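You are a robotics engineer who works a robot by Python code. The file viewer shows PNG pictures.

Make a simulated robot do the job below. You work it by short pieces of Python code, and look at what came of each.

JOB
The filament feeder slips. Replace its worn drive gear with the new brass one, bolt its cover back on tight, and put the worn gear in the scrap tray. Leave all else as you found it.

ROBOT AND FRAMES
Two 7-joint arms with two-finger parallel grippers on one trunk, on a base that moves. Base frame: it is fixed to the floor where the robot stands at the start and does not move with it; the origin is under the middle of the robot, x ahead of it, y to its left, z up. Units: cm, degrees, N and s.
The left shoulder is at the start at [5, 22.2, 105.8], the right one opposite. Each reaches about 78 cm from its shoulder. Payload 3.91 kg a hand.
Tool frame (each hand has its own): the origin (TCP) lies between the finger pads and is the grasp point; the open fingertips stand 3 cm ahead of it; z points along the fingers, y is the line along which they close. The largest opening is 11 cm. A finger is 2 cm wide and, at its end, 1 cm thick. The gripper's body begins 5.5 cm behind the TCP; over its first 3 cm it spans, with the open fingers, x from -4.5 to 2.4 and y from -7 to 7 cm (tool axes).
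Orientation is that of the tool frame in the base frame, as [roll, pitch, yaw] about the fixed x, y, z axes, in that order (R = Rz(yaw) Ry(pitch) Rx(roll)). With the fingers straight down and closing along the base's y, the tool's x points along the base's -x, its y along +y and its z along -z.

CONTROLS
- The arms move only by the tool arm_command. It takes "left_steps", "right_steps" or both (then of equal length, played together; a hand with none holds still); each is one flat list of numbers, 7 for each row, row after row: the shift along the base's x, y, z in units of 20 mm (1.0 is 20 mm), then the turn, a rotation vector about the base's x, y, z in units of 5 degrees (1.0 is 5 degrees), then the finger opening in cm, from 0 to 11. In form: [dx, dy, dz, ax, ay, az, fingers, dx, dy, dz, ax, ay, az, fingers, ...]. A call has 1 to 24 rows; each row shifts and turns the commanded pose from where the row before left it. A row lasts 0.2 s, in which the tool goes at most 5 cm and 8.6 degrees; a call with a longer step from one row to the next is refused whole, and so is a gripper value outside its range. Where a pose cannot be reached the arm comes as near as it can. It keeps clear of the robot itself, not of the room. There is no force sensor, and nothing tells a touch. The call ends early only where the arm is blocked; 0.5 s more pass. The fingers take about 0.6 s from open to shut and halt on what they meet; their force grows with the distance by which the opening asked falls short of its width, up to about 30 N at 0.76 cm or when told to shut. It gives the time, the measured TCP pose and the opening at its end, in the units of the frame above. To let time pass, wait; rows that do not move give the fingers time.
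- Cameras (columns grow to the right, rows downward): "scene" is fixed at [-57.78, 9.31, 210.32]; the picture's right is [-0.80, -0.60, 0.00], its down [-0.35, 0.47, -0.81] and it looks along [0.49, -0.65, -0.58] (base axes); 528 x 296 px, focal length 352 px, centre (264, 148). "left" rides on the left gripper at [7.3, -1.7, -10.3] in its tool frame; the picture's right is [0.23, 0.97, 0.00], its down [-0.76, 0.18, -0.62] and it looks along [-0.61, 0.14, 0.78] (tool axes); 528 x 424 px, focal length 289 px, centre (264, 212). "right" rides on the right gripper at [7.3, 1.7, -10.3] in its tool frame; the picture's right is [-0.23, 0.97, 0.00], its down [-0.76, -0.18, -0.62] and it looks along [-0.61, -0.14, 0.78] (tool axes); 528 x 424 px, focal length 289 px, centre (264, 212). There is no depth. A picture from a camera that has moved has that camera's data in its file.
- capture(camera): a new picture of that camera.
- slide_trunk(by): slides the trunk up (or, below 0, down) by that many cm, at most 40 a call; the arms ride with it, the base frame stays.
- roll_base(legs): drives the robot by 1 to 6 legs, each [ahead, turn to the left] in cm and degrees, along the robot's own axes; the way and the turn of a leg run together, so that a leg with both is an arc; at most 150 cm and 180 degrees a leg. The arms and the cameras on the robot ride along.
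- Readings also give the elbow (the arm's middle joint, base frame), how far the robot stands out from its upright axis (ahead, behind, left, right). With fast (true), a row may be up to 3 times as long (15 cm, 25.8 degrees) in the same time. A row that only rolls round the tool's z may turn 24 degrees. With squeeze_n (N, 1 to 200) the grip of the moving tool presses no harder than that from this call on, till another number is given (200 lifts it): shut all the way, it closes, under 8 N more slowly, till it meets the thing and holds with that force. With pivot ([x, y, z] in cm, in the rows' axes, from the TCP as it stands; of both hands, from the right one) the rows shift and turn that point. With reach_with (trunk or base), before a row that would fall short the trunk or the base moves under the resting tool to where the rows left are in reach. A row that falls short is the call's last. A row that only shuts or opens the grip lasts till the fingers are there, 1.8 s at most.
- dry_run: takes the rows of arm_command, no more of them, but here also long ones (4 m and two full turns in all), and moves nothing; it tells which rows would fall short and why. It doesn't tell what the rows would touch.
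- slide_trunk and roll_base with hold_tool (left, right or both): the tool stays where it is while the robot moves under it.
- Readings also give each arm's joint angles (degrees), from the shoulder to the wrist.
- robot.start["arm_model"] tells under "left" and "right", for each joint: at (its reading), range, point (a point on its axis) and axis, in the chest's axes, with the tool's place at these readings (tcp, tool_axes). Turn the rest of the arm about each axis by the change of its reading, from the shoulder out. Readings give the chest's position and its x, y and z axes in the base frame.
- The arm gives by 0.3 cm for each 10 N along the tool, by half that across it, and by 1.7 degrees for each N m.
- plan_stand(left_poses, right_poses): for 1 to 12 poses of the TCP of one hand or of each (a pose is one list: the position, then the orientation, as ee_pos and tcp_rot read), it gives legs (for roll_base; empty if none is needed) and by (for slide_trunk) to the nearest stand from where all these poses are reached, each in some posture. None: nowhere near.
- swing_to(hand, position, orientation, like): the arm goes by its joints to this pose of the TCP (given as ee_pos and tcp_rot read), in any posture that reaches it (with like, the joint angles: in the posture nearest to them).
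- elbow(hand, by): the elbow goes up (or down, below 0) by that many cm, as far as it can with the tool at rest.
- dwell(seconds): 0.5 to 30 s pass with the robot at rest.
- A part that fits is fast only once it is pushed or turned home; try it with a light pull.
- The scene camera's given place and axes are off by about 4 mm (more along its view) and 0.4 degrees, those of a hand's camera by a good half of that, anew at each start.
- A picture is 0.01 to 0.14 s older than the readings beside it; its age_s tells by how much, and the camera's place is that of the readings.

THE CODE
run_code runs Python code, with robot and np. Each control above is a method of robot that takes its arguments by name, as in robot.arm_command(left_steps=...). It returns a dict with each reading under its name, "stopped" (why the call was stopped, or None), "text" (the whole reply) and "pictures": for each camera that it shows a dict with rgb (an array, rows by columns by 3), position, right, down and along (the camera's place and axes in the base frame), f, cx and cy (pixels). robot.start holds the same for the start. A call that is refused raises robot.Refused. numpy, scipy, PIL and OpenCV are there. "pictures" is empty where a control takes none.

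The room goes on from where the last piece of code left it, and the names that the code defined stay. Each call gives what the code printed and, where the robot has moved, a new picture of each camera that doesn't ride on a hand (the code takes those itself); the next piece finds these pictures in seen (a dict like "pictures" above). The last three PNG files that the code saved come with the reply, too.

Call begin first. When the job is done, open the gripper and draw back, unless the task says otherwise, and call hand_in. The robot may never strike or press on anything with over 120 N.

Request:
begin()

```text
The code runs in /workdir/runs/start0.
clock: 0.0
left_ee_pos: [39.78, -7.06, 103.17]
left_tcp_rot: [179.9, 0.1, 180.0]
left_opening: 11.02
left_joint angles: [117.0, 0.4, -92.3, 77.1, -63.2, 94.0, -102.9]
left_elbow: [31.48, 20.56, 118.92]
right_ee_pos: [26.2, -36.68, 101.7]
right_tcp_rot: [180.0, -0.1, -180.0]
right_opening: 10.99
right_joint angles: [42.4, 96.8, -10.8, 127.0, -65.5, 111.5, -141.5]
right_elbow: [4.26, -51.98, 109.59]
trunk travel left (down, up): [-30.0, 18.2]
robot x, y, heading: [-0.07, -0.13, 0.0]
stands out: [44.2, 29.3, 29.3, 58.4]
chest position: [-0.01, 0.06, 105.76]
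chest axes: [[1.0, 0.0, 0.0], [0.0, 1.0, 0.0], [0.0, 0.0, 1.0]]
at 0 s; pictures: scene
```

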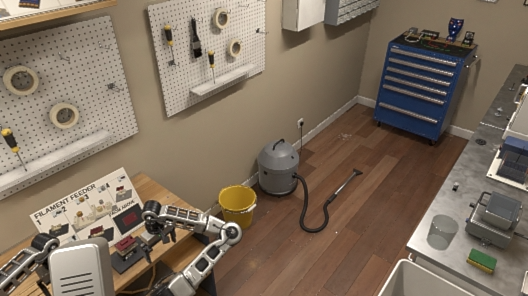

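```python
from PIL import Image
import cv2, json
def save(p,name,scale=2):
    im=Image.fromarray(p['rgb'] if isinstance(p,dict) else p)
    im=im.resize((int(im.width*scale),int(im.height*scale)),Image.LANCZOS); im.save(name)
print({k:v for k,v in robot.start.items() if k!='pictures'})
s=robot.start['pictures']['scene']
save(s['rgb'][150:296,0:260],'scene.png',5)
l=robot.capture(camera='left'); r=robot.capture(camera='right')
print(l['text'])
save(l['pictures']['left'],'l.png'); save(r['pictures']['right'],'r.png')
print({k:v for k,v in l['pictures']['left'].items() if k!='rgb'})
```

```text
{'stopped': None, 'text': 'clock: 0.0\nleft_ee_pos: [39.78, -7.06, 103.17]\nleft_tcp_rot: [179.9, 0.1, 180.0]\nleft_opening: 11.02\nleft_joint angles: [117.0, 0.4, -92.3, 77.1, -63.2, 94.0, -102.9]\nleft_elbow: [31.48, 20.56, 118.92]\nright_ee_pos: [26.2, -36.68, 101.7]\nright_tcp_rot: [180.0, -0.1, -180.0]\nright_opening: 10.99\nright_joint angles: [42.4, 96.8, -10.8, 127.0, -65.5, 111.5, -141.5]\nright_elbow: [4.26, -51.98, 109.59]\ntrunk travel left (down, up): [-30.0, 18.2]\nrobot x, y, heading: [-0.07, -0.13, 0.0]\nstands out: [44.2, 29.3, 29.3, 58.4]\nchest position: [-0.01, 0.06, 105.76]\nchest axes: [[1.0, 0.0, 0.0], [0.0, 1.0, 0.0], [0.0, 0.0, 1.0]]', 'clock': 0.0, 'left_ee_pos': [39.78, -7.06, 103.17], 'left_tcp_rot': [179.9, 0.1, 180.0], 'left_opening': 11.02, 'left_joint angles': [117.0, 0.4, -92.3, 77.1, -63.2, 94.0, -102.9], 'left_elbow': [31.48, 20.56, 118.92], 'right_ee_pos': [26.2, -36.68, 101.7], 'right_tcp_rot': [180.0, -0.1, -180.0], 'right_opening': 10.99, 'right_joint angles': [42.4, 96.8, -10.8, 127.0, -65.5, 111.5, -141.5], 'right_elbow': [4.26, -51.98, 109.59], 'trunk travel left (down, up)': [-30.0, 18.2], 'robot x, y, heading': [-0.07, -0.13, 0.0], 'stands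 out': [44.2, 29.3, 29.3, 58.4], 'chest position': [-0.01, 0.06, 105.76], 'chest axes': [[1.0, 0.0, 0.0], [0.0, 1.0, 0.0], [0.0, 0.0, 1.0]], 'arm_model': {'left': {'at': [117.0, 0.44, -92.34, 77.11, -63.2, 93.96, -102.93], 'range': [[-66.0, 170.0], [-23.0, 147.0], [-147.0, 147.0], [2.0, 144.0], [-164.0, 164.0], [-115.0, 115.0], [-172.0, 172.0]], 'point': [[5.0, 15.78, 0.0], [5.0, 22.22, 0.0], [12.95, 22.29, 4.05], [31.57, 20.46, 13.45], [35.35, 11.96, 14.98], [39.73, -7.08, 16.34], [39.73, -7.08, 10.84]], 'axis': [[0.0, -1.0, 0.0], [-0.454, 0.0, 0.891], [-0.891, -0.0078, -0.454], [0.4533, 0.0408, -0.8904], [-0.2235, 0.9722, -0.0693], [0.9746, 0.2241, 0.0], [-0.0001, 0.0002, 1.0]], 'slides': [False, False, False, False, False, False, False], 'tcp': [39.73, -7.09, -2.66], 'tool_axes': [[-1.0, -0.0003, -0.0001], [-0.0003, 1.0, -0.0002], [0.0001, -0.0002, -1.0]]}, 'right': {'at': [42.41, 96.8, -10.83, 126.95, -65.52, 111.54, -141.49], 'range': [[-66.0, 170.0], [-23.0, 147.0], [-147.0, 147.0], [2.0, 144.0], [-164.0, 164.0], [-115.0, 115.0], [-172.0, 172.0]], 'point': [[5.0, -15.78, 0.0], [5.0, -22.22, 0.0], [4.29, -31.09, 0.78], [4.33, -51.82, 3.65], [11.93, -48.1, 7.8], [26.19, -36.75, 14.98], [26.19, -36.75, 9.48]], 'axis': [[0.0, -1.0, 0.0], [-0.7384, 0.0, -0.6744], [-0.0799, -0.993, 0.0874], [-0.519, 0.1163, 0.8468], [0.7281, 0.5791, 0.3667], [-0.6226, 0.7826, 0.0003], [-0.0005, -0.0001, -1.0]], 'slides': [False, False, False, False, False, False, False], 'tcp': [26.18, -36.76, -4.02], 'tool_axes': [[-1.0, 0.0001, 0.0005], [0.0001, 1.0, -0.0001], [-0.0005, -0.0001, -1.0]]}}}
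taken
{'position': array([ 32.48,  -8.88, 113.35]), 'right': array([-0.227 ,  0.9739, -0.0016]), 'down': array([0.7612, 0.1785, 0.6234]), 'along': array([ 0.6074,  0.1403, -0.7818]), 'f': 288.8, 'cx': 264.0, 'cy': 212.0, 'age_s': 0.033}
at 0 s; pictures: scene.png, l.png, r.png
```

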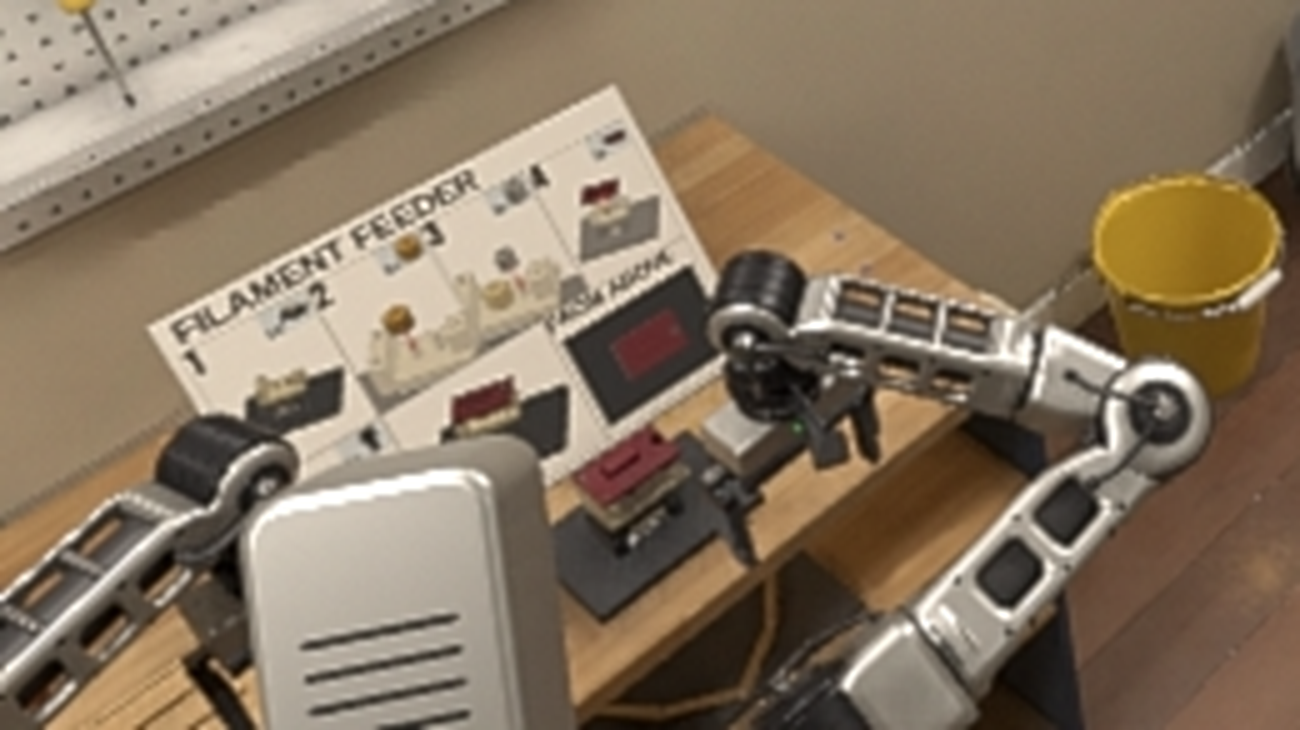

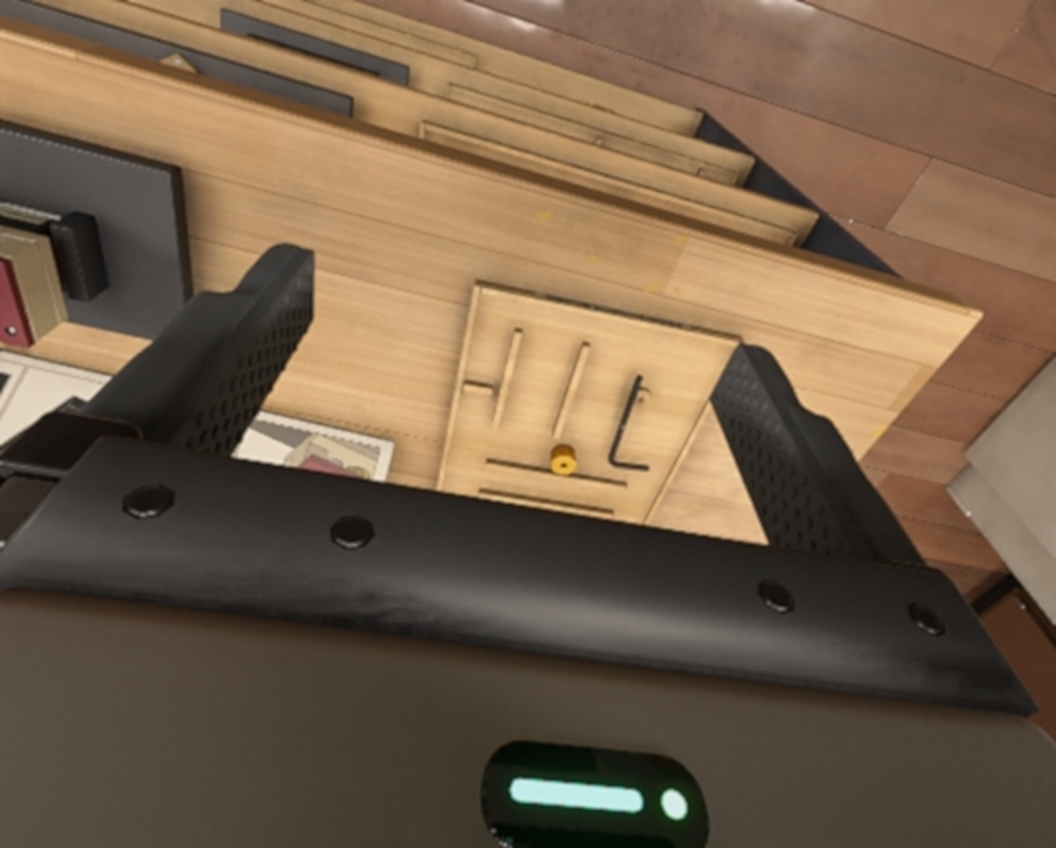

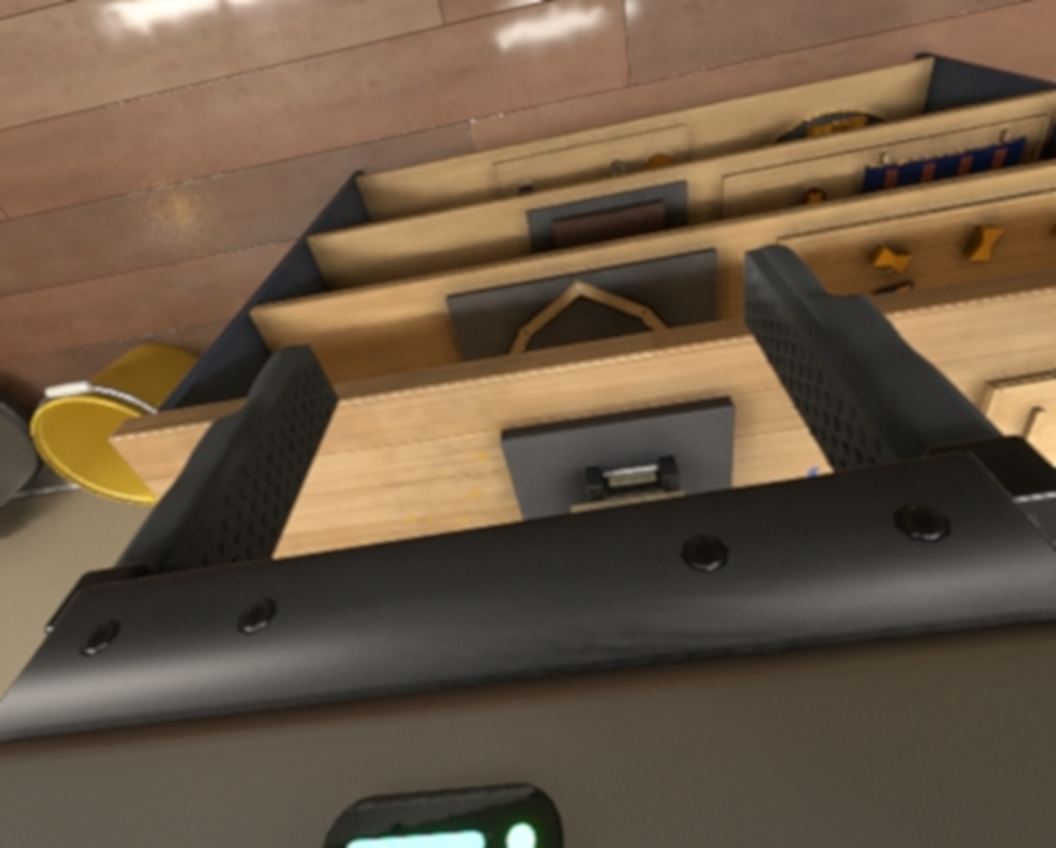

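```python
from scipy.spatial.transform import Rotation as Rot
import pickle
def ray(p,u,v):
    d=np.array(p['along'])+np.array(p['right'])*(u-p['cx'])/p['f']+np.array(p['down'])*(v-p['cy'])/p['f']
    return np.array(p['position'],float),d/np.linalg.norm(d)
def atz(p,u,v,z):
    o,d=ray(p,u,v); return o+d*(z-o[2])/d[2]
def proj(p,X):
    d=np.array(X,float)-p['position']; z=d@p['along']
    return np.stack([p['cx']+p['f']*(d@p['right'])/z,p['cy']+p['f']*(d@p['down'])/z],-1)
def tri(obs):
    A=np.zeros((3,3));b=np.zeros(3)
    for p,u,v in obs:
        o,d=ray(p,u,v);M=np.eye(3)-np.outer(d,d);A+=M;b+=M@o
    X=np.linalg.solve(A,b)
    return X,[np.round(proj(p,X)-[u,v],1) for p,u,v in obs]
L0=l['pictures']['left'];R0=r['pictures']['right']
print(tri([(L0,182/2,167/2),(R0,732/2,399/2)]))
print(tri([(L0,477/2,283/2),(R0,988/2,382/2)]))
print(tri([(R0,502/2,433/2),(s,607/5,150+615/5)]))
for z in [80]:
  for n,uv in dict(ptl=(148,325),ptr=(613,85),pbr=(750,370),feeder=(630,460),tray=(740,430),corner=(715,115)).items():
    print(n,atz(s,uv[0]/5,150+uv[1]/5,z))
```

```text
(array([ 45.94469025, -26.19145725,  78.47408343]), [array([-0.7,  0.9]), array([ 0.3, -0.9])])
(array([49.06230132, -8.44345265, 78.13133452]), [array([ 0.3, -0.5]), array([-0.2,  0.5])])
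(array([ 472.93782069, -175.23518043, -463.93838664]), [array([-0., -0.]), array([-0., -0.])])
ptl [110.26606079 -18.72156511  80.        ]
ptr [106.0166745  -69.80494673  80.        ]
pbr [ 57.27044955 -51.18462354  80.        ]
feeder [ 57.24960363 -37.50110582  80.        ]
tray [ 51.99804368 -45.85995071  80.        ]
corner [ 91.88075492 -73.55732409  80.        ]
at 0 s; pictures: none, as the robot has not moved
```

```python
ST=dict(robot.start)
def upd(res):
    for k,v in res.items():
        if k not in('pictures',): ST[k]=v
    return res
def RM(rpy): return Rot.from_euler('xyz',rpy,degrees=True)
def pose(h): return np.array(ST[h+'_ee_pos'],float),RM(ST[h+'_tcp_rot'])
GR={'left':11,'right':11}
def brief(h):
    print(h,ST[h+'_ee_pos'],ST[h+'_tcp_rot'],'open',ST[h+'_opening'],'J',ST[h+'_joint angles'],'t',ST['clock'],'stopped',ST['stopped'])
def rows_for(dp,drv,g,step=3.0,astep=7.0,n=None):
    if n is None: n=int(max(1,np.ceil(np.linalg.norm(dp)/step),np.ceil(np.linalg.norm(drv)/astep)))
    return [list(np.array(dp)/n/2)+list(np.array(drv)/n/5)+[g] for i in range(n)]
def send(h,rows,**kw):
    res=None
    for i in range(0,len(rows),24):
        res=upd(robot.arm_command(**{h+'_steps':[float(x) for r_ in rows[i:i+24] for x in r_]},**kw))
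        if res['stopped']: print('STOP',res['stopped']); break
    return res
def plan(h,pos=None,rot=None,g=None,step=3.0,astep=7.0):
    p,R=pose(h)
    if g is None: g=GR[h]
    dp=np.zeros(3) if pos is None else np.array(pos,float)-p
    if rot is not None and not isinstance(rot,Rot): rot=RM(rot)
    drv=np.zeros(3) if rot is None else (rot*R.inv()).as_rotvec(degrees=True)
    return rows_for(dp,drv,g,step,astep)
def move(h,pos=None,rot=None,g=None,step=3.0,astep=7.0,quiet=False,**kw):
    if g is not None: GR[h]=g
    res=send(h,plan(h,pos,rot,g,step,astep),**kw)
    if not quiet: brief(h)
    return res
def dry(h,pos=None,rot=None):
    rows=plan(h,pos,rot,None,step=5,astep=8.5)
    if len(rows)>24: rows=plan(h,pos,rot,None,step=20,astep=30)
    print(robot.dry_run(**{h+'_steps':[float(x) for r_ in rows for x in r_]})['text'])
PICS={}
def cap(h,name=None,scale=2,flip=False,fn=None):
    p=robot.capture(camera=h)['pictures'][h]
    p['tcp']=np.array(ST[h+'_ee_pos']) if h!='scene' else None
    p['rot']=ST[h+'_tcp_rot'] if h!='scene' else None
    if name:
        PICS[name]=p
        save(p['rgb'][::-1,::-1] if flip else p['rgb'],(fn or name)+'.png',scale)
    return p
def crop(p,u0,v0,u1,v1,name,scale=None,grid=10,marks=None):
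    if isinstance(p,str): p=PICS[p]
    if scale is None: scale=int(min(1100/(u1-u0),900/(v1-v0)))
    im=cv2.resize(p['rgb'][v0:v1,u0:u1],None,fx=scale,fy=scale,interpolation=cv2.INTER_CUBIC).copy()
    if grid:
        for u in range((u0//grid+1)*grid,u1,grid):
            x=int((u-u0)*scale); cv2.line(im,(x,0),(x,8),(0,255,0),1); cv2.putText(im,str(u),(x-12,20),0,0.38,(0,255,0),1)
        for v in range((v0//grid+1)*grid,v1,grid):
            y=int((v-v0)*scale); cv2.line(im,(0,y),(8,y),(0,255,0),1); cv2.putText(im,str(v),(10,y+4),0,0.38,(0,255,0),1)
    if marks is not None:
        for X in marks:
            u,v=proj(p,X); cv2.drawMarker(im,(int((u-u0)*scale),int((v-v0)*scale)),(0,255,255),cv2.MARKER_CROSS,10,1)
    Image.fromarray(im).save(name+'.png'); print(name,'origin',u0,v0,'scale',scale)
move('right',[50,-36,104],[180,0,180])
cap('right','r1',flip=True)
```

```text
right [50.03, -36.16, 104.02] [180.0, -0.2, -180.0] open 10.99 J [-44.1, 136.8, 44.2, 70.1, -56.9, 91.9, -165.9] t 2.7 stopped None
at 3 s; pictures: scene, r1.png
```

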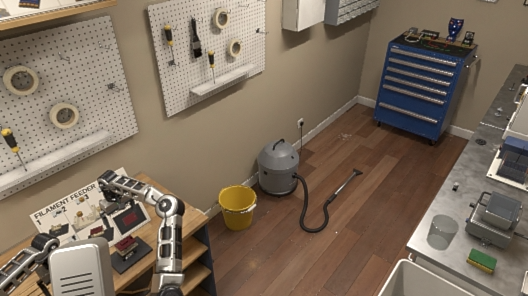

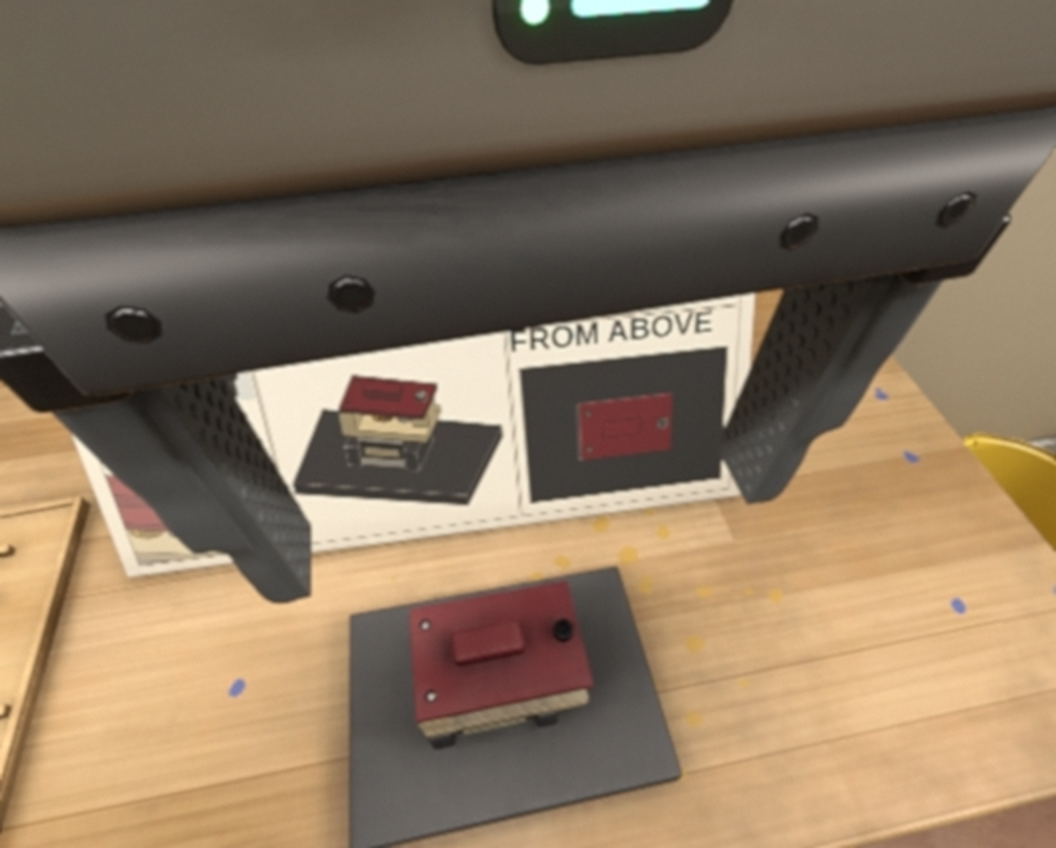

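```python
DOWN=RM([180,0,180])
def ori(tilt=0,yaw=0): 
    # tilt: fingers toward +x ; yaw about base z
    return Rot.from_euler('z',yaw,degrees=True)*Rot.from_euler('y',-tilt,degrees=True)*DOWN
dry('right',[54,-34,104],ori(35))
move('right',[54,-34,104],ori(35))
cap('right','r2',flip=True)
```

```text
every row is in reach
right [54.04, -33.86, 103.98] [180.0, 35.2, 179.8] open 10.99 J [-36.0, 124.7, 42.5, 96.2, -81.6, 57.7, -145.9] t 4.4 stopped None
at 4 s; pictures: scene, r2.png
```

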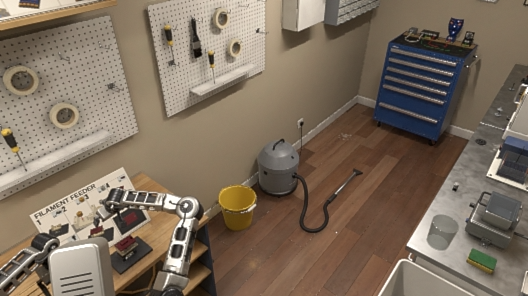

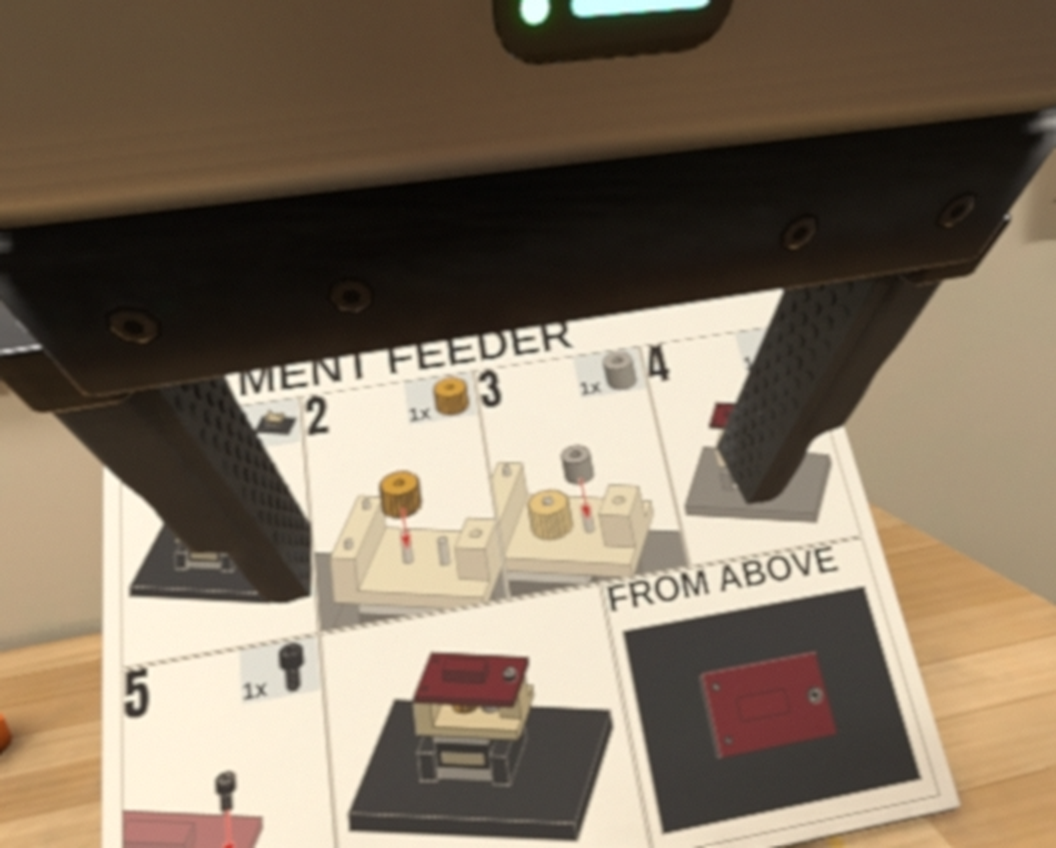

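```python
move('right',[58,-29,103],ori(25))
cap('right','r3',flip=True)
move('right',[63,-40,103],ori(35))
cap('right','r4',flip=True)
```

```text
right [58.04, -29.13, 103.22] [-179.8, 25.2, -179.8] open 10.99 J [-46.6, 140.4, 47.2, 78.9, -68.3, 63.7, -151.3] t 5.5 stopped None
right [62.87, -40.17, 103.06] [179.6, 34.7, -179.9] open 10.99 J [-53.3, 134.2, 48.2, 63.0, -66.9, 55.4, -170.9] t 6.7 stopped None
at 7 s; pictures: scene, r3.png, r4.png
```

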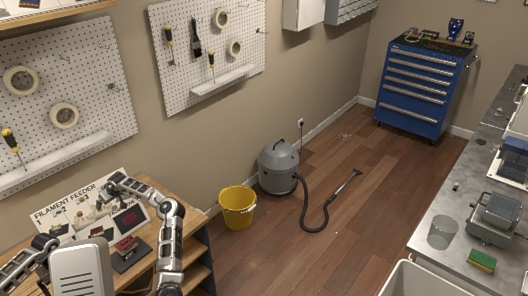

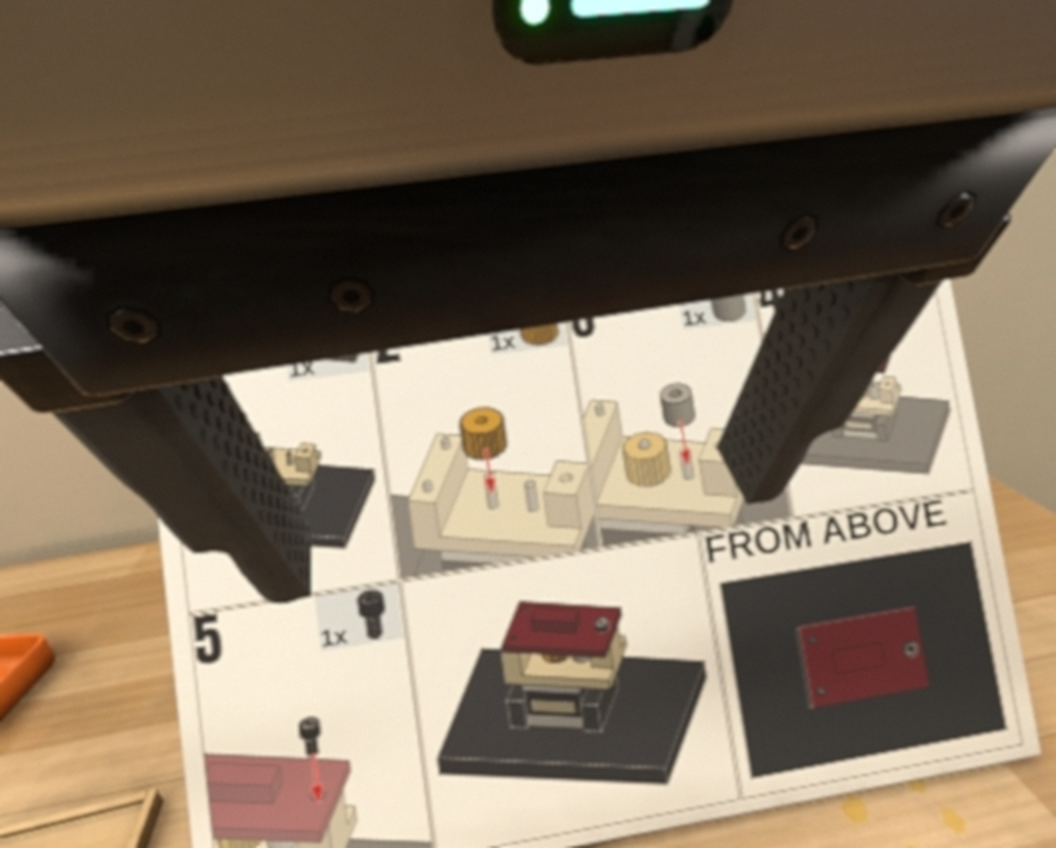

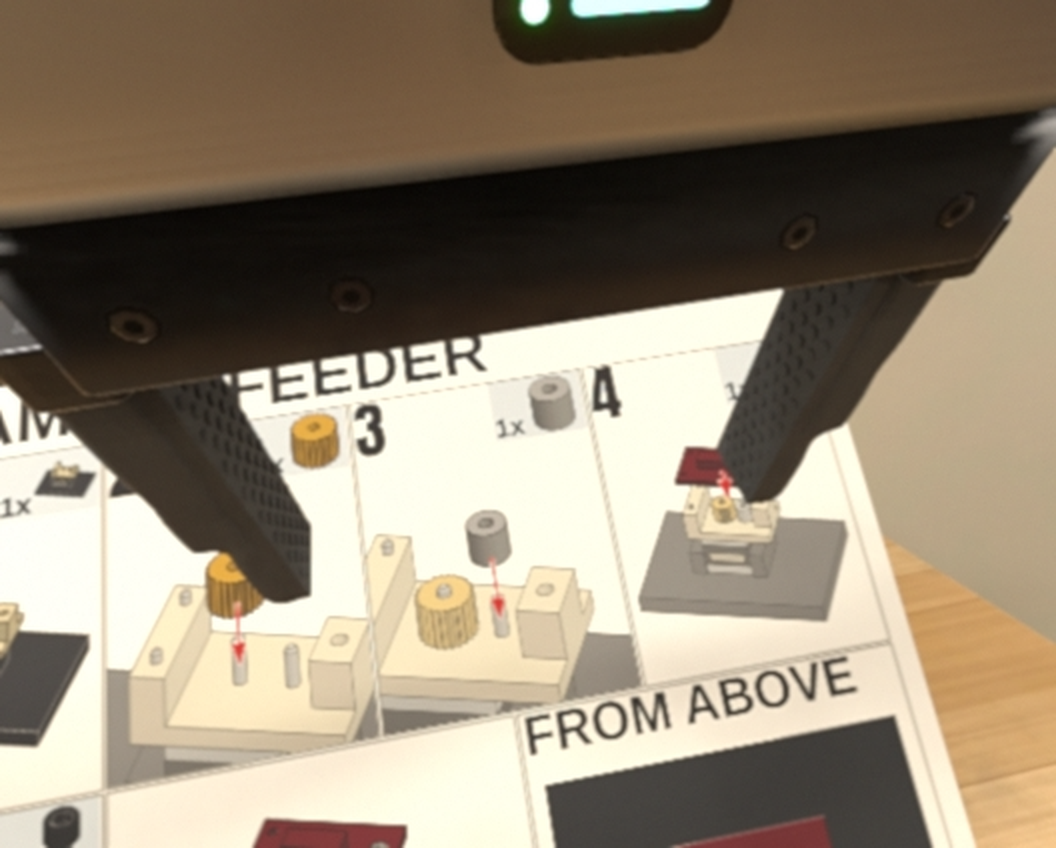

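```python
move('right',[50,-38,96],ori(0))
cap('right','r5',flip=True)
move('left',[54,-3,103],ori(12))
cap('left','l1',flip=True)
```

```text
right [50.1, -37.86, 95.82] [-180.0, 0.4, 179.8] open 10.99 J [-50.7, 131.1, 43.1, 76.7, -62.4, 81.9, -164.4] t 8.2 stopped None
left [54.01, -2.98, 102.92] [-179.8, 11.7, 179.9] open 11.02 J [112.8, -1.3, -97.3, 54.5, -76.6, 90.1, -124.8] t 9.6 stopped None
at 10 s; pictures: scene, r5.png, l1.png
```

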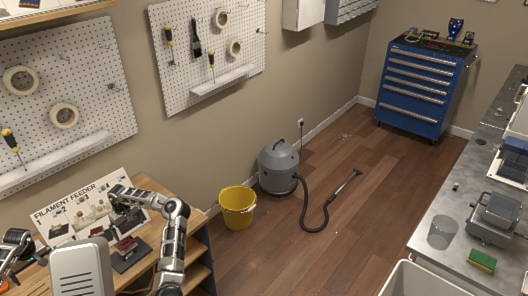

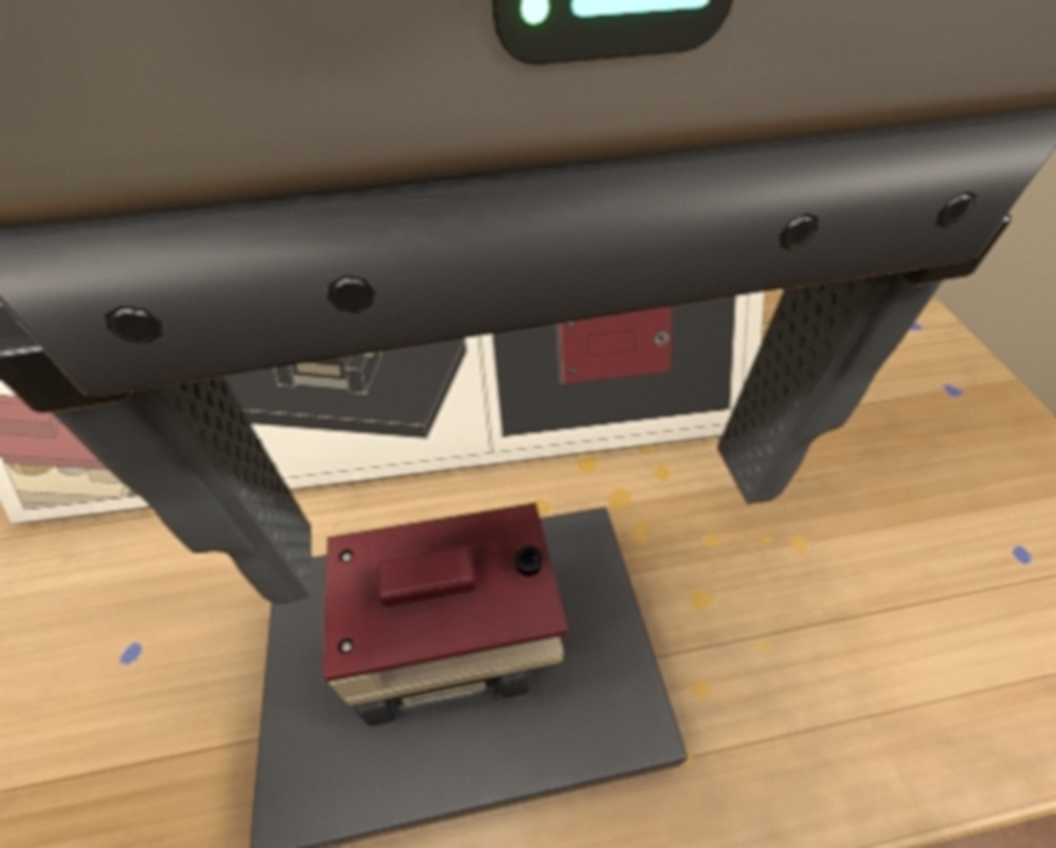

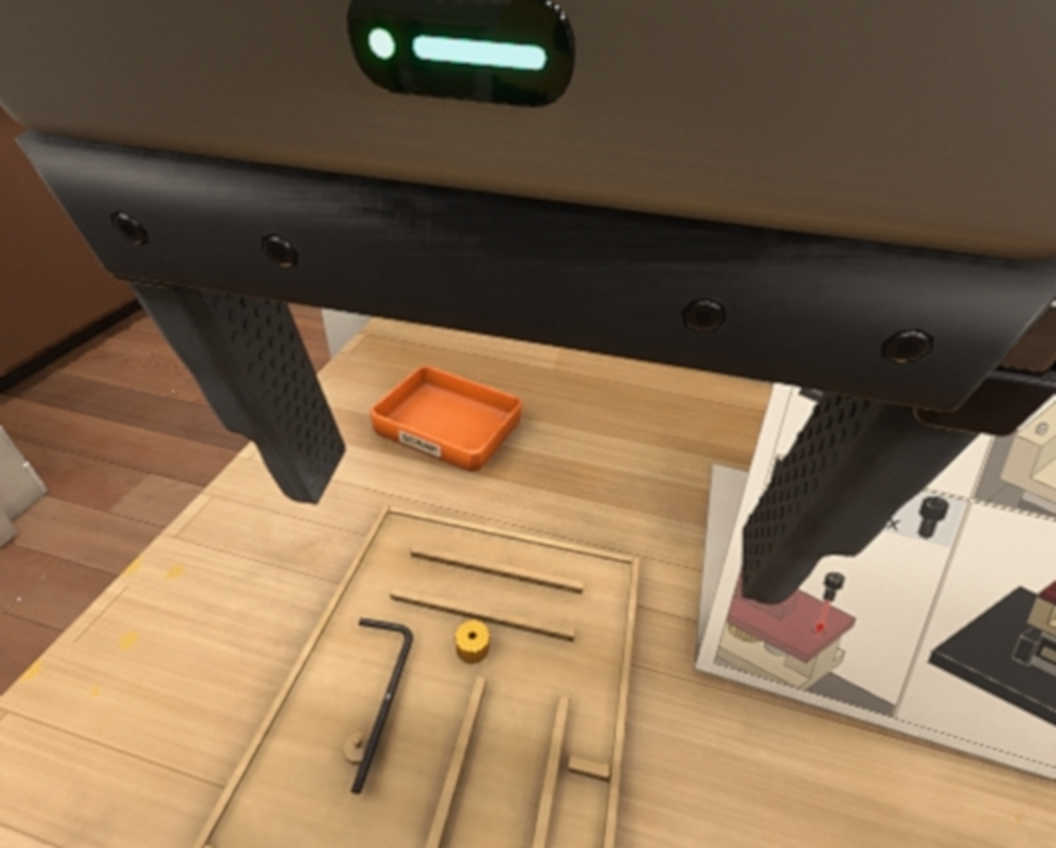

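```python
move('left',[56,3,90],ori(0))
cap('left','l2',flip=True)
move('left',[54,-3,90],ori(0))
cap('left','l3',flip=True)
```

```text
left [55.94, 3.1, 90.09] [-179.8, 0.2, 179.8] open 11.02 J [98.5, 4.5, -100.9, 51.8, -77.1, 87.0, -133.9] t 11.0 stopped None
left [53.88, -3.23, 89.99] [179.6, -0.1, -179.6] open 11.02 J [98.1, -4.6, -100.3, 47.5, -76.8, 87.9, -128.5] t 11.9 stopped None
at 12 s; pictures: scene, l2.png, l3.png
```

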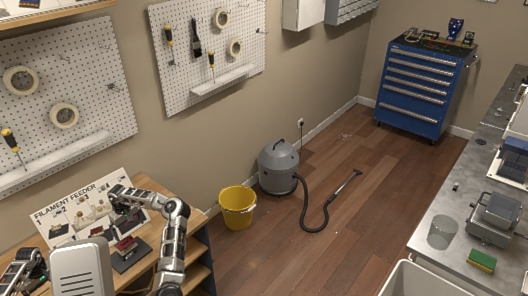

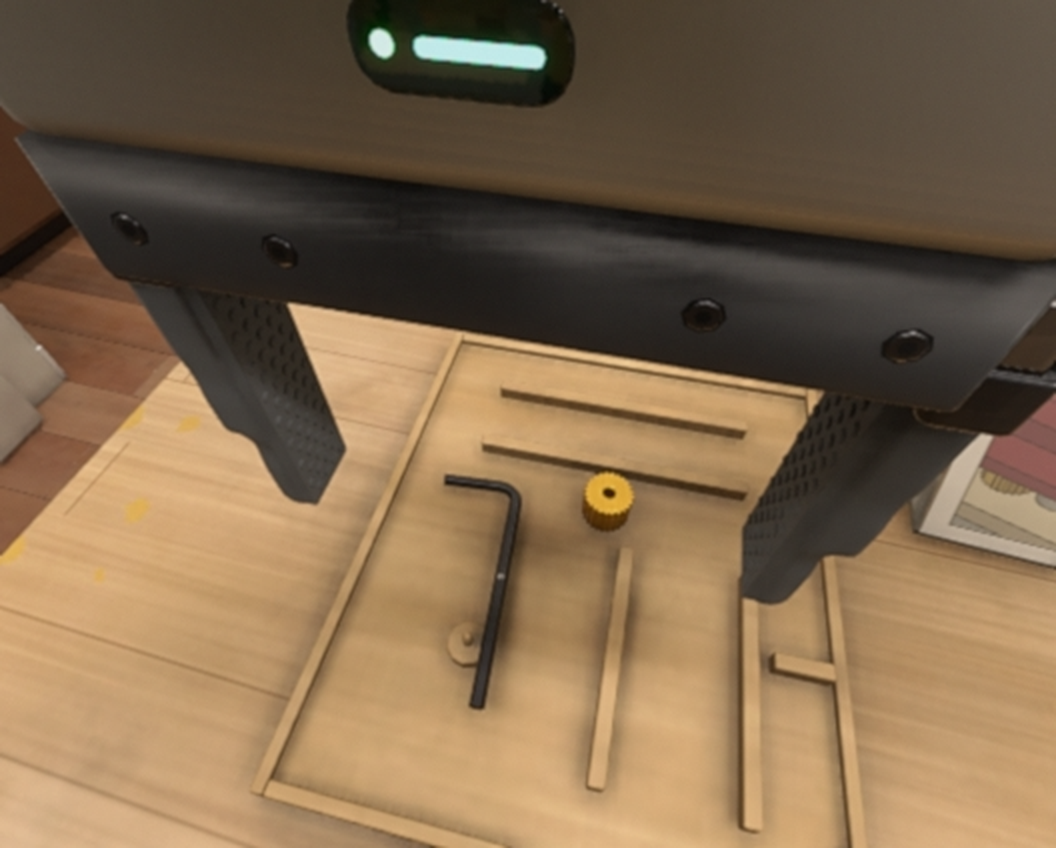

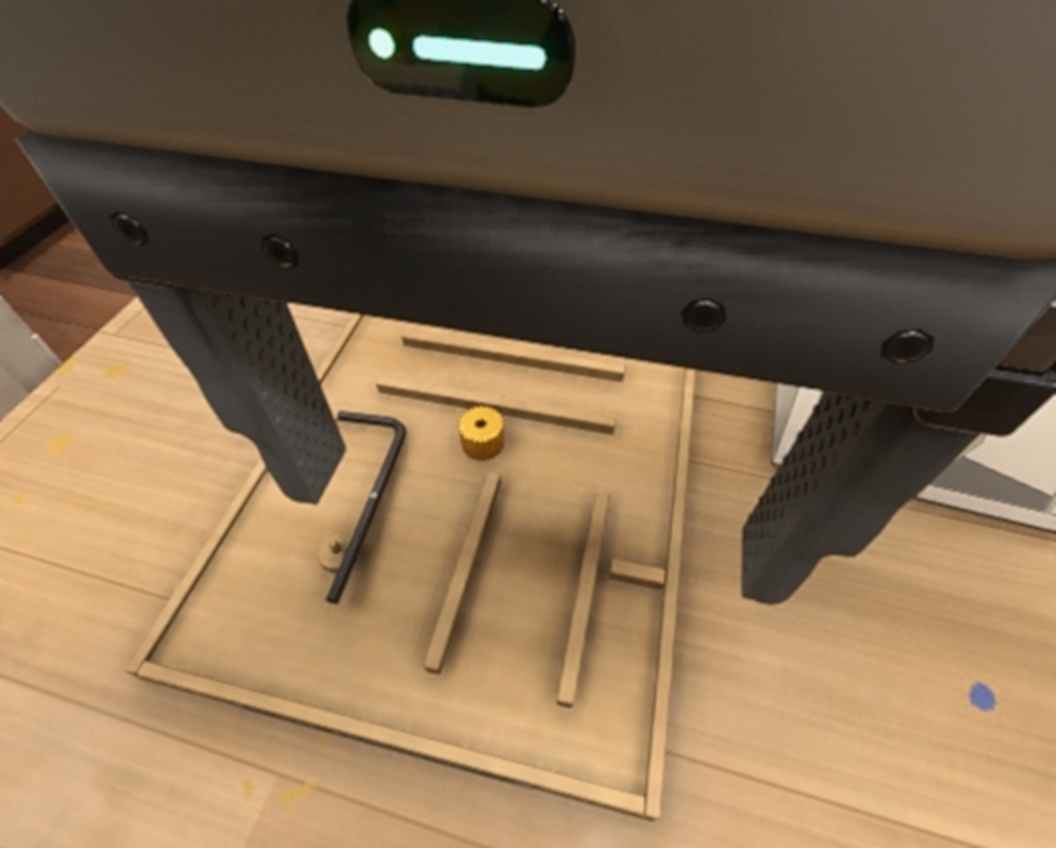

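```python
crop('l2',200,50,320,200,'a')
crop('l3',275,110,385,235,'b')
crop('r5',230,50,380,185,'c')
```

```text
a origin 200 50 scale 6
b origin 275 110 scale 7
c origin 230 50 scale 6
at 12 s; pictures: a.png, b.png, c.png
```

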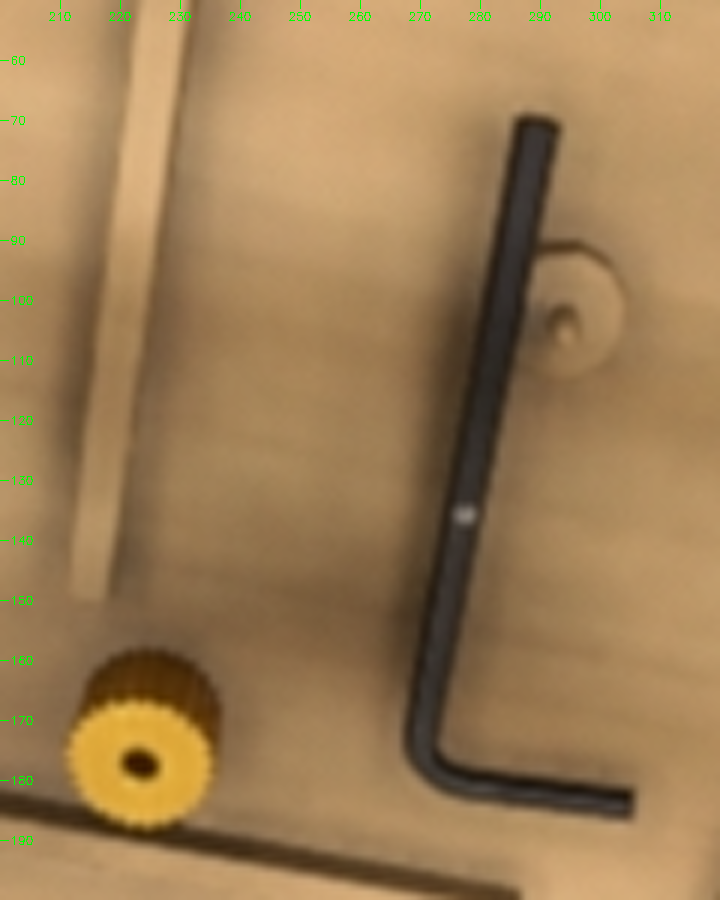

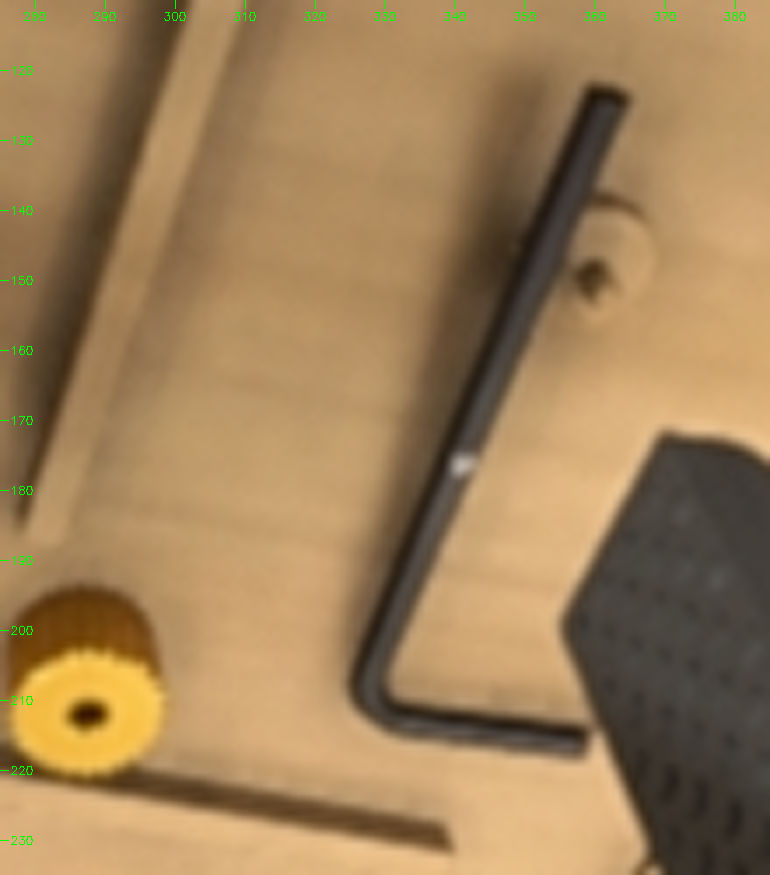

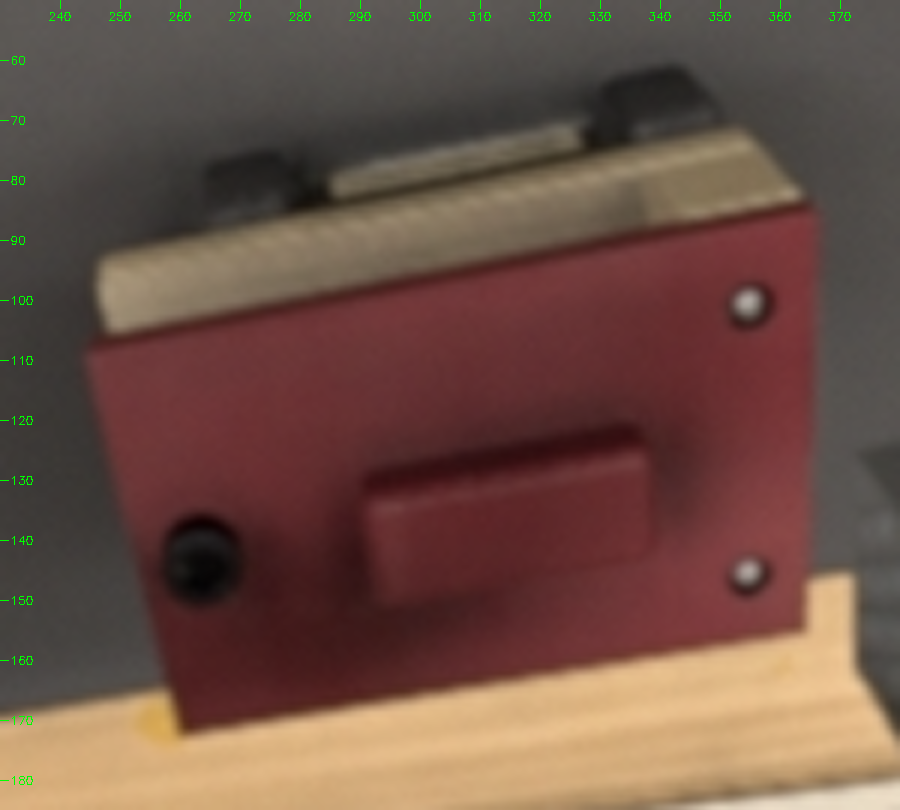

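```python
A=lambda x,y:(PICS['l2'],200+x/6,50+y/6)
B=lambda x,y:(PICS['l3'],275+x/7,110+y/7)
C=lambda x,y:(PICS['r5'],230+x/6,50+y/6)
F=lambda n,x,y:(PICS[n],528-x/2,424-y/2)
np.set_printoptions(precision=2,suppress=True)
for n,o in dict(gear=[A(141,763),B(87,714),F('l1',472,635)],dot=[A(464,515),B(461,465),F('l1',388,697)],longend=[A(537,122),B(608,93),F('l1',356,791)],shortend=[A(633,804),B(587,743),F('l1',360,622)],
   peg=[A(566,332),B(594,287)],disc=[A(563,311),B(594,260)],
   trayc=[F('l2',255,792),F('l3',130,670)],
   railA=[F('l2',596,787),F('l3',432,668)],railA2=[F('l2',627,549),F('l3',494,474)],railB=[F('l2',751,827),F('l3',565,701)],
   railC=[F('l2',484,438),F('l3',379,382)],
   pin1=[C(748,302),F('r1',431,696)],pin2=[C(748,572),F('r1',425,626)],bolt=[C(203,568),F('r1',563,629)],
   c1=[C(820,207),F('r1',417,722)],c2=[C(88,352),F('r1',592,685)],c3=[C(180,735),F('r1',568,581)],c4=[C(806,630),F('r1',411,607)],
   plate=[F('r5',685,759),F('r1',680,774)],plate2=[F('r5',607,508),F('r1',617,568)],blue=[F('r5',131,654),F('r1',237,688)],blue2=[F('r5',1021,555),F('r1',958,606)],blue3=[F('r5',131,654),F('l3',982,696)]).items():
    print(n,*tri(o))
```

```text
gear [61.97  0.95 79.77] [array([0.1, 1. ]), array([ 0.7, -0.4]), array([-0.5, -0.5])]
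dot [57.68  4.48 79.09] [array([-0.2,  0.9]), array([ 0.7, -0.7]), array([-0.3, -0.1])]
longend [52.9   4.05 79.41] [array([-0.4,  1.5]), array([ 0.8, -0.3]), array([-0.2, -0.8])]
shortend [61.75  8.17 78.58] [array([-0.2,  0.7]), array([ 0.4, -0.6]), array([-0.1, -0.1])]
peg [55.18  5.1  78.91] [array([-0.5,  0.9]), array([ 0.6, -0.8])]
disc [54.97  5.03 78.73] [array([-0.3,  0.6]), array([ 0.4, -0.5])]
trayc [49.07 10.27 78.74] [array([-1.2,  1.4]), array([ 1.2, -1.1])]
railA [51.61 -0.23 78.84] [array([-0.6,  1.2]), array([ 0.7, -1. ])]
railA2 [60.03 -0.18 78.9 ] [array([-0.3,  0.5]), array([ 0.3, -0.5])]
railB [51.64 -5.02 78.85] [array([-0.5,  1.2]), array([ 0.6, -1.1])]
railC [64.36  7.11 78.57] [array([-0.,  0.]), array([ 0., -0.])]
pin1 [ 50.08 -31.65  86.88] [array([-0.1,  0.1]), array([ 0. , -0.1])]
pin2 [ 53.17 -31.8   87.13] [array([ 0.2, -0.2]), array([-0.2,  0.2])]
bolt [ 51.35 -38.03  87.75] [array([ 0.2, -0.1]), array([-0.2,  0.1])]
c1 [ 49.06 -31.01  87.41] [array([ 0. , -0.1]), array([-0.1,  0.1])]
c2 [ 48.87 -38.73  87.1 ] [array([ 0.3, -0.2]), array([-0.3,  0.1])]
c3 [ 53.7  -38.91  87.31] [array([-0.2,  0.1]), array([ 0.1, -0.1])]
c4 [ 54.22 -31.18  87.03] [array([-0.6,  0.6]), array([ 0.4, -0.5])]
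plate [ 45.52 -43.81  76.78] [array([0.3, 0.1]), array([-0.3, -0.1])]
plate2 [ 56.65 -43.4   80.3 ] [array([ 0.5, -0. ]), array([-0.4,  0.1])]
blue [ 55.43 -19.7   78.08] [array([ 0. , -0.1]), array([-0. ,  0.1])]
blue2 [ 50.16 -64.58  77.94] [array([0.1, 0.1]), array([-0.1, -0. ])]
blue3 [ 55.58 -19.55  77.81] [array([-0.1,  0.1]), array([ 0. , -0.2])]
at 12 s; pictures: none, as the robot has not moved
```

```python
print(ST['text'])
for uv in [(425,368),(522,400),(478,457),(371,410)]: print(atz(PICS['l1'],528-uv[0]/2,424-uv[1]/2,79.8))
print('poster', [atz(PICS['r1'],528-u/2,424-v/2,77.9) for u,v in [(129,576),(750,497)]])
print(tri([F('r2',959,803),F('r3',1041,754)]))
print('edge',[atz(L0,u/2,v/2,77.8) for u,v in [(0,42),(980,315)]])
dry('right',[62,1,82],ori(0))
dry('right',[57,4.5,81.5],ori(0))
dry('left',[51.5,-34.5,88],ori(0))
dry('left',[80,10,84],ori(30))
```

```text
clock: 11.9
left_ee_pos: [53.88, -3.23, 89.99]
left_tcp_rot: [179.6, -0.1, -179.6]
left_opening: 11.02
left_joint angles: [98.1, -4.6, -100.3, 47.5, -76.8, 87.9, -128.5]
left_elbow: [34.26, 17.59, 109.67]
right_ee_pos: [50.13, -37.88, 95.82]
right_tcp_rot: [-180.0, 0.4, 179.8]
right_opening: 10.99
right_joint angles: [-50.8, 131.2, 43.1, 76.6, -62.4, 81.8, -164.5]
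right_elbow: [21.86, -43.72, 117.84]
left joints allow a turn about the tool's z of: [40.0, -310.0]
trunk travel left (down, up): [-30.0, 18.2]
robot x, y, heading: [-0.07, -0.13, 0.0]
stands out: [58.6, 29.3, 29.3, 50.8]
chest position: [-0.0, -0.05, 105.94]
chest axes: [[1.0, 0.0, 0.0001], [0.0, 1.0, 0.0003], [-0.0001, -0.0003, 1.0]]
[87.15 13.42 79.8 ]
[84.94  3.42 79.8 ]
[76.75  5.07 79.8 ]
[79.87 15.57 79.8 ]
poster [array([ 64.43, -12.05,  77.9 ]), array([ 60.72, -55.26,  77.9 ])]
(array([ 60.39, -53.72,  79.37]), [array([ 0.1, -0.2]), array([-0.1,  0.1])])
edge [array([ 41.76, -34.75,  77.8 ]), array([43.77, 25.41, 77.8 ])]
right hand would fall short: row 4, 5, 6, 7, 8, 9 (row 4: joint 1, 2 at its end (1 is at the shoulder); short by 3.8 cm and 0.0 degrees; no clear posture reaches the last pose from here; it does with the base 20.0 cm ahead and 0.0 to the left; with reach_with the robot looks for a place from which the rows are in reach)
right hand would fall short: row 4, 5, 6, 7, 8, 9, 10 (row 4: joint 1, 2 at its end (1 is at the shoulder); short by 0.7 cm and 0.0 degrees; no clear posture reaches the last pose from here; it does with the base 10.0 cm ahead and 0.0 to the left; with reach_with the robot looks for a place from which the rows are in reach)
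left hand would fall short: row 2, 3, 4, 5, 6, 7 (row 2: joint 2 at its end (1 is at the shoulder); short by 1.8 cm and 0.0 degrees; no clear posture reaches the last pose from here; with reach_with the robot looks for a place from which the rows are in reach)
left hand would fall short: row 3, 4, 5, 6 (row 3: the arm is stretched; short by 3.6 cm and 3.0 degrees; no clear posture reaches the last pose from here; it does with the base 20.0 cm ahead and 0.0 to the left; with reach_with the robot looks for a place from which the rows are in reach)
at 12 s; pictures: scene
```

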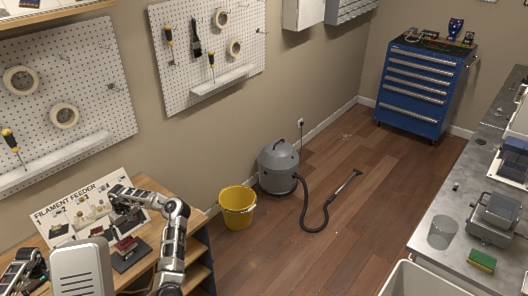

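```python
print(tri([(L0,700/2,110/2),(R0,925/2,55/2)]))
move('left',[50,0,103],ori(0))
move('left',[33,12,103],ori(-20))
cap('left','l4',flip=True)
move('right',[48,-38,103],ori(0))
move('right',[33,-30,103],ori(-10))
cap('right','r6',flip=True)
print(ST['text'])
```

```text
(array([44.59, 23.84,  3.66]), [array([ 0.6, -0.6]), array([-0.5,  0.9])])
left [50.04, 0.14, 103.09] [-179.8, 0.0, 179.9] open 11.02 J [112.7, 4.6, -95.1, 59.8, -68.7, 98.4, -124.2] t 13.3 stopped None
left [33.09, 11.98, 102.92] [180.0, -19.6, -179.9] open 11.02 J [114.5, 35.8, -91.2, 104.4, -48.5, 104.0, -106.5] t 15.1 stopped None
right [48.02, -37.89, 103.17] [-179.7, 0.2, 179.9] open 10.99 J [-41.4, 131.3, 43.5, 76.0, -60.2, 91.7, -164.8] t 16.1 stopped None
right [32.77, -30.06, 102.87] [179.8, -10.2, -179.9] open 10.99 J [-24.8, 119.8, 42.3, 112.7, -53.1, 99.3, -139.3] t 17.8 stopped None
clock: 17.8
left_ee_pos: [33.23, 11.88, 102.86]
left_tcp_rot: [179.9, -19.7, -179.9]
left_opening: 11.02
left_joint angles: [114.2, 35.8, -91.4, 104.4, -48.7, 103.8, -106.6]
left_elbow: [27.87, 38.07, 116.2]
right_ee_pos: [32.77, -30.06, 102.87]
right_tcp_rot: [179.8, -10.2, -179.9]
right_opening: 10.99
right_joint angles: [-24.8, 119.8, 42.3, 112.7, -53.1, 99.3, -139.3]
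right_elbow: [13.14, -47.47, 119.85]
right joints allow a turn about the tool's z of: [330.0, -30.0]
trunk travel left (down, up): [-30.0, 18.2]
robot x, y, heading: [-0.07, -0.13, 0.0]
stands out: [44.8, 29.3, 43.8, 54.7]
chest position: [0.14, 0.15, 105.91]
chest axes: [[1.0, 0.0, -0.0001], [0.0, 1.0, 0.0001], [0.0001, -0.0001, 1.0]]
at 18 s; pictures: scene, l4.png, r6.png
```

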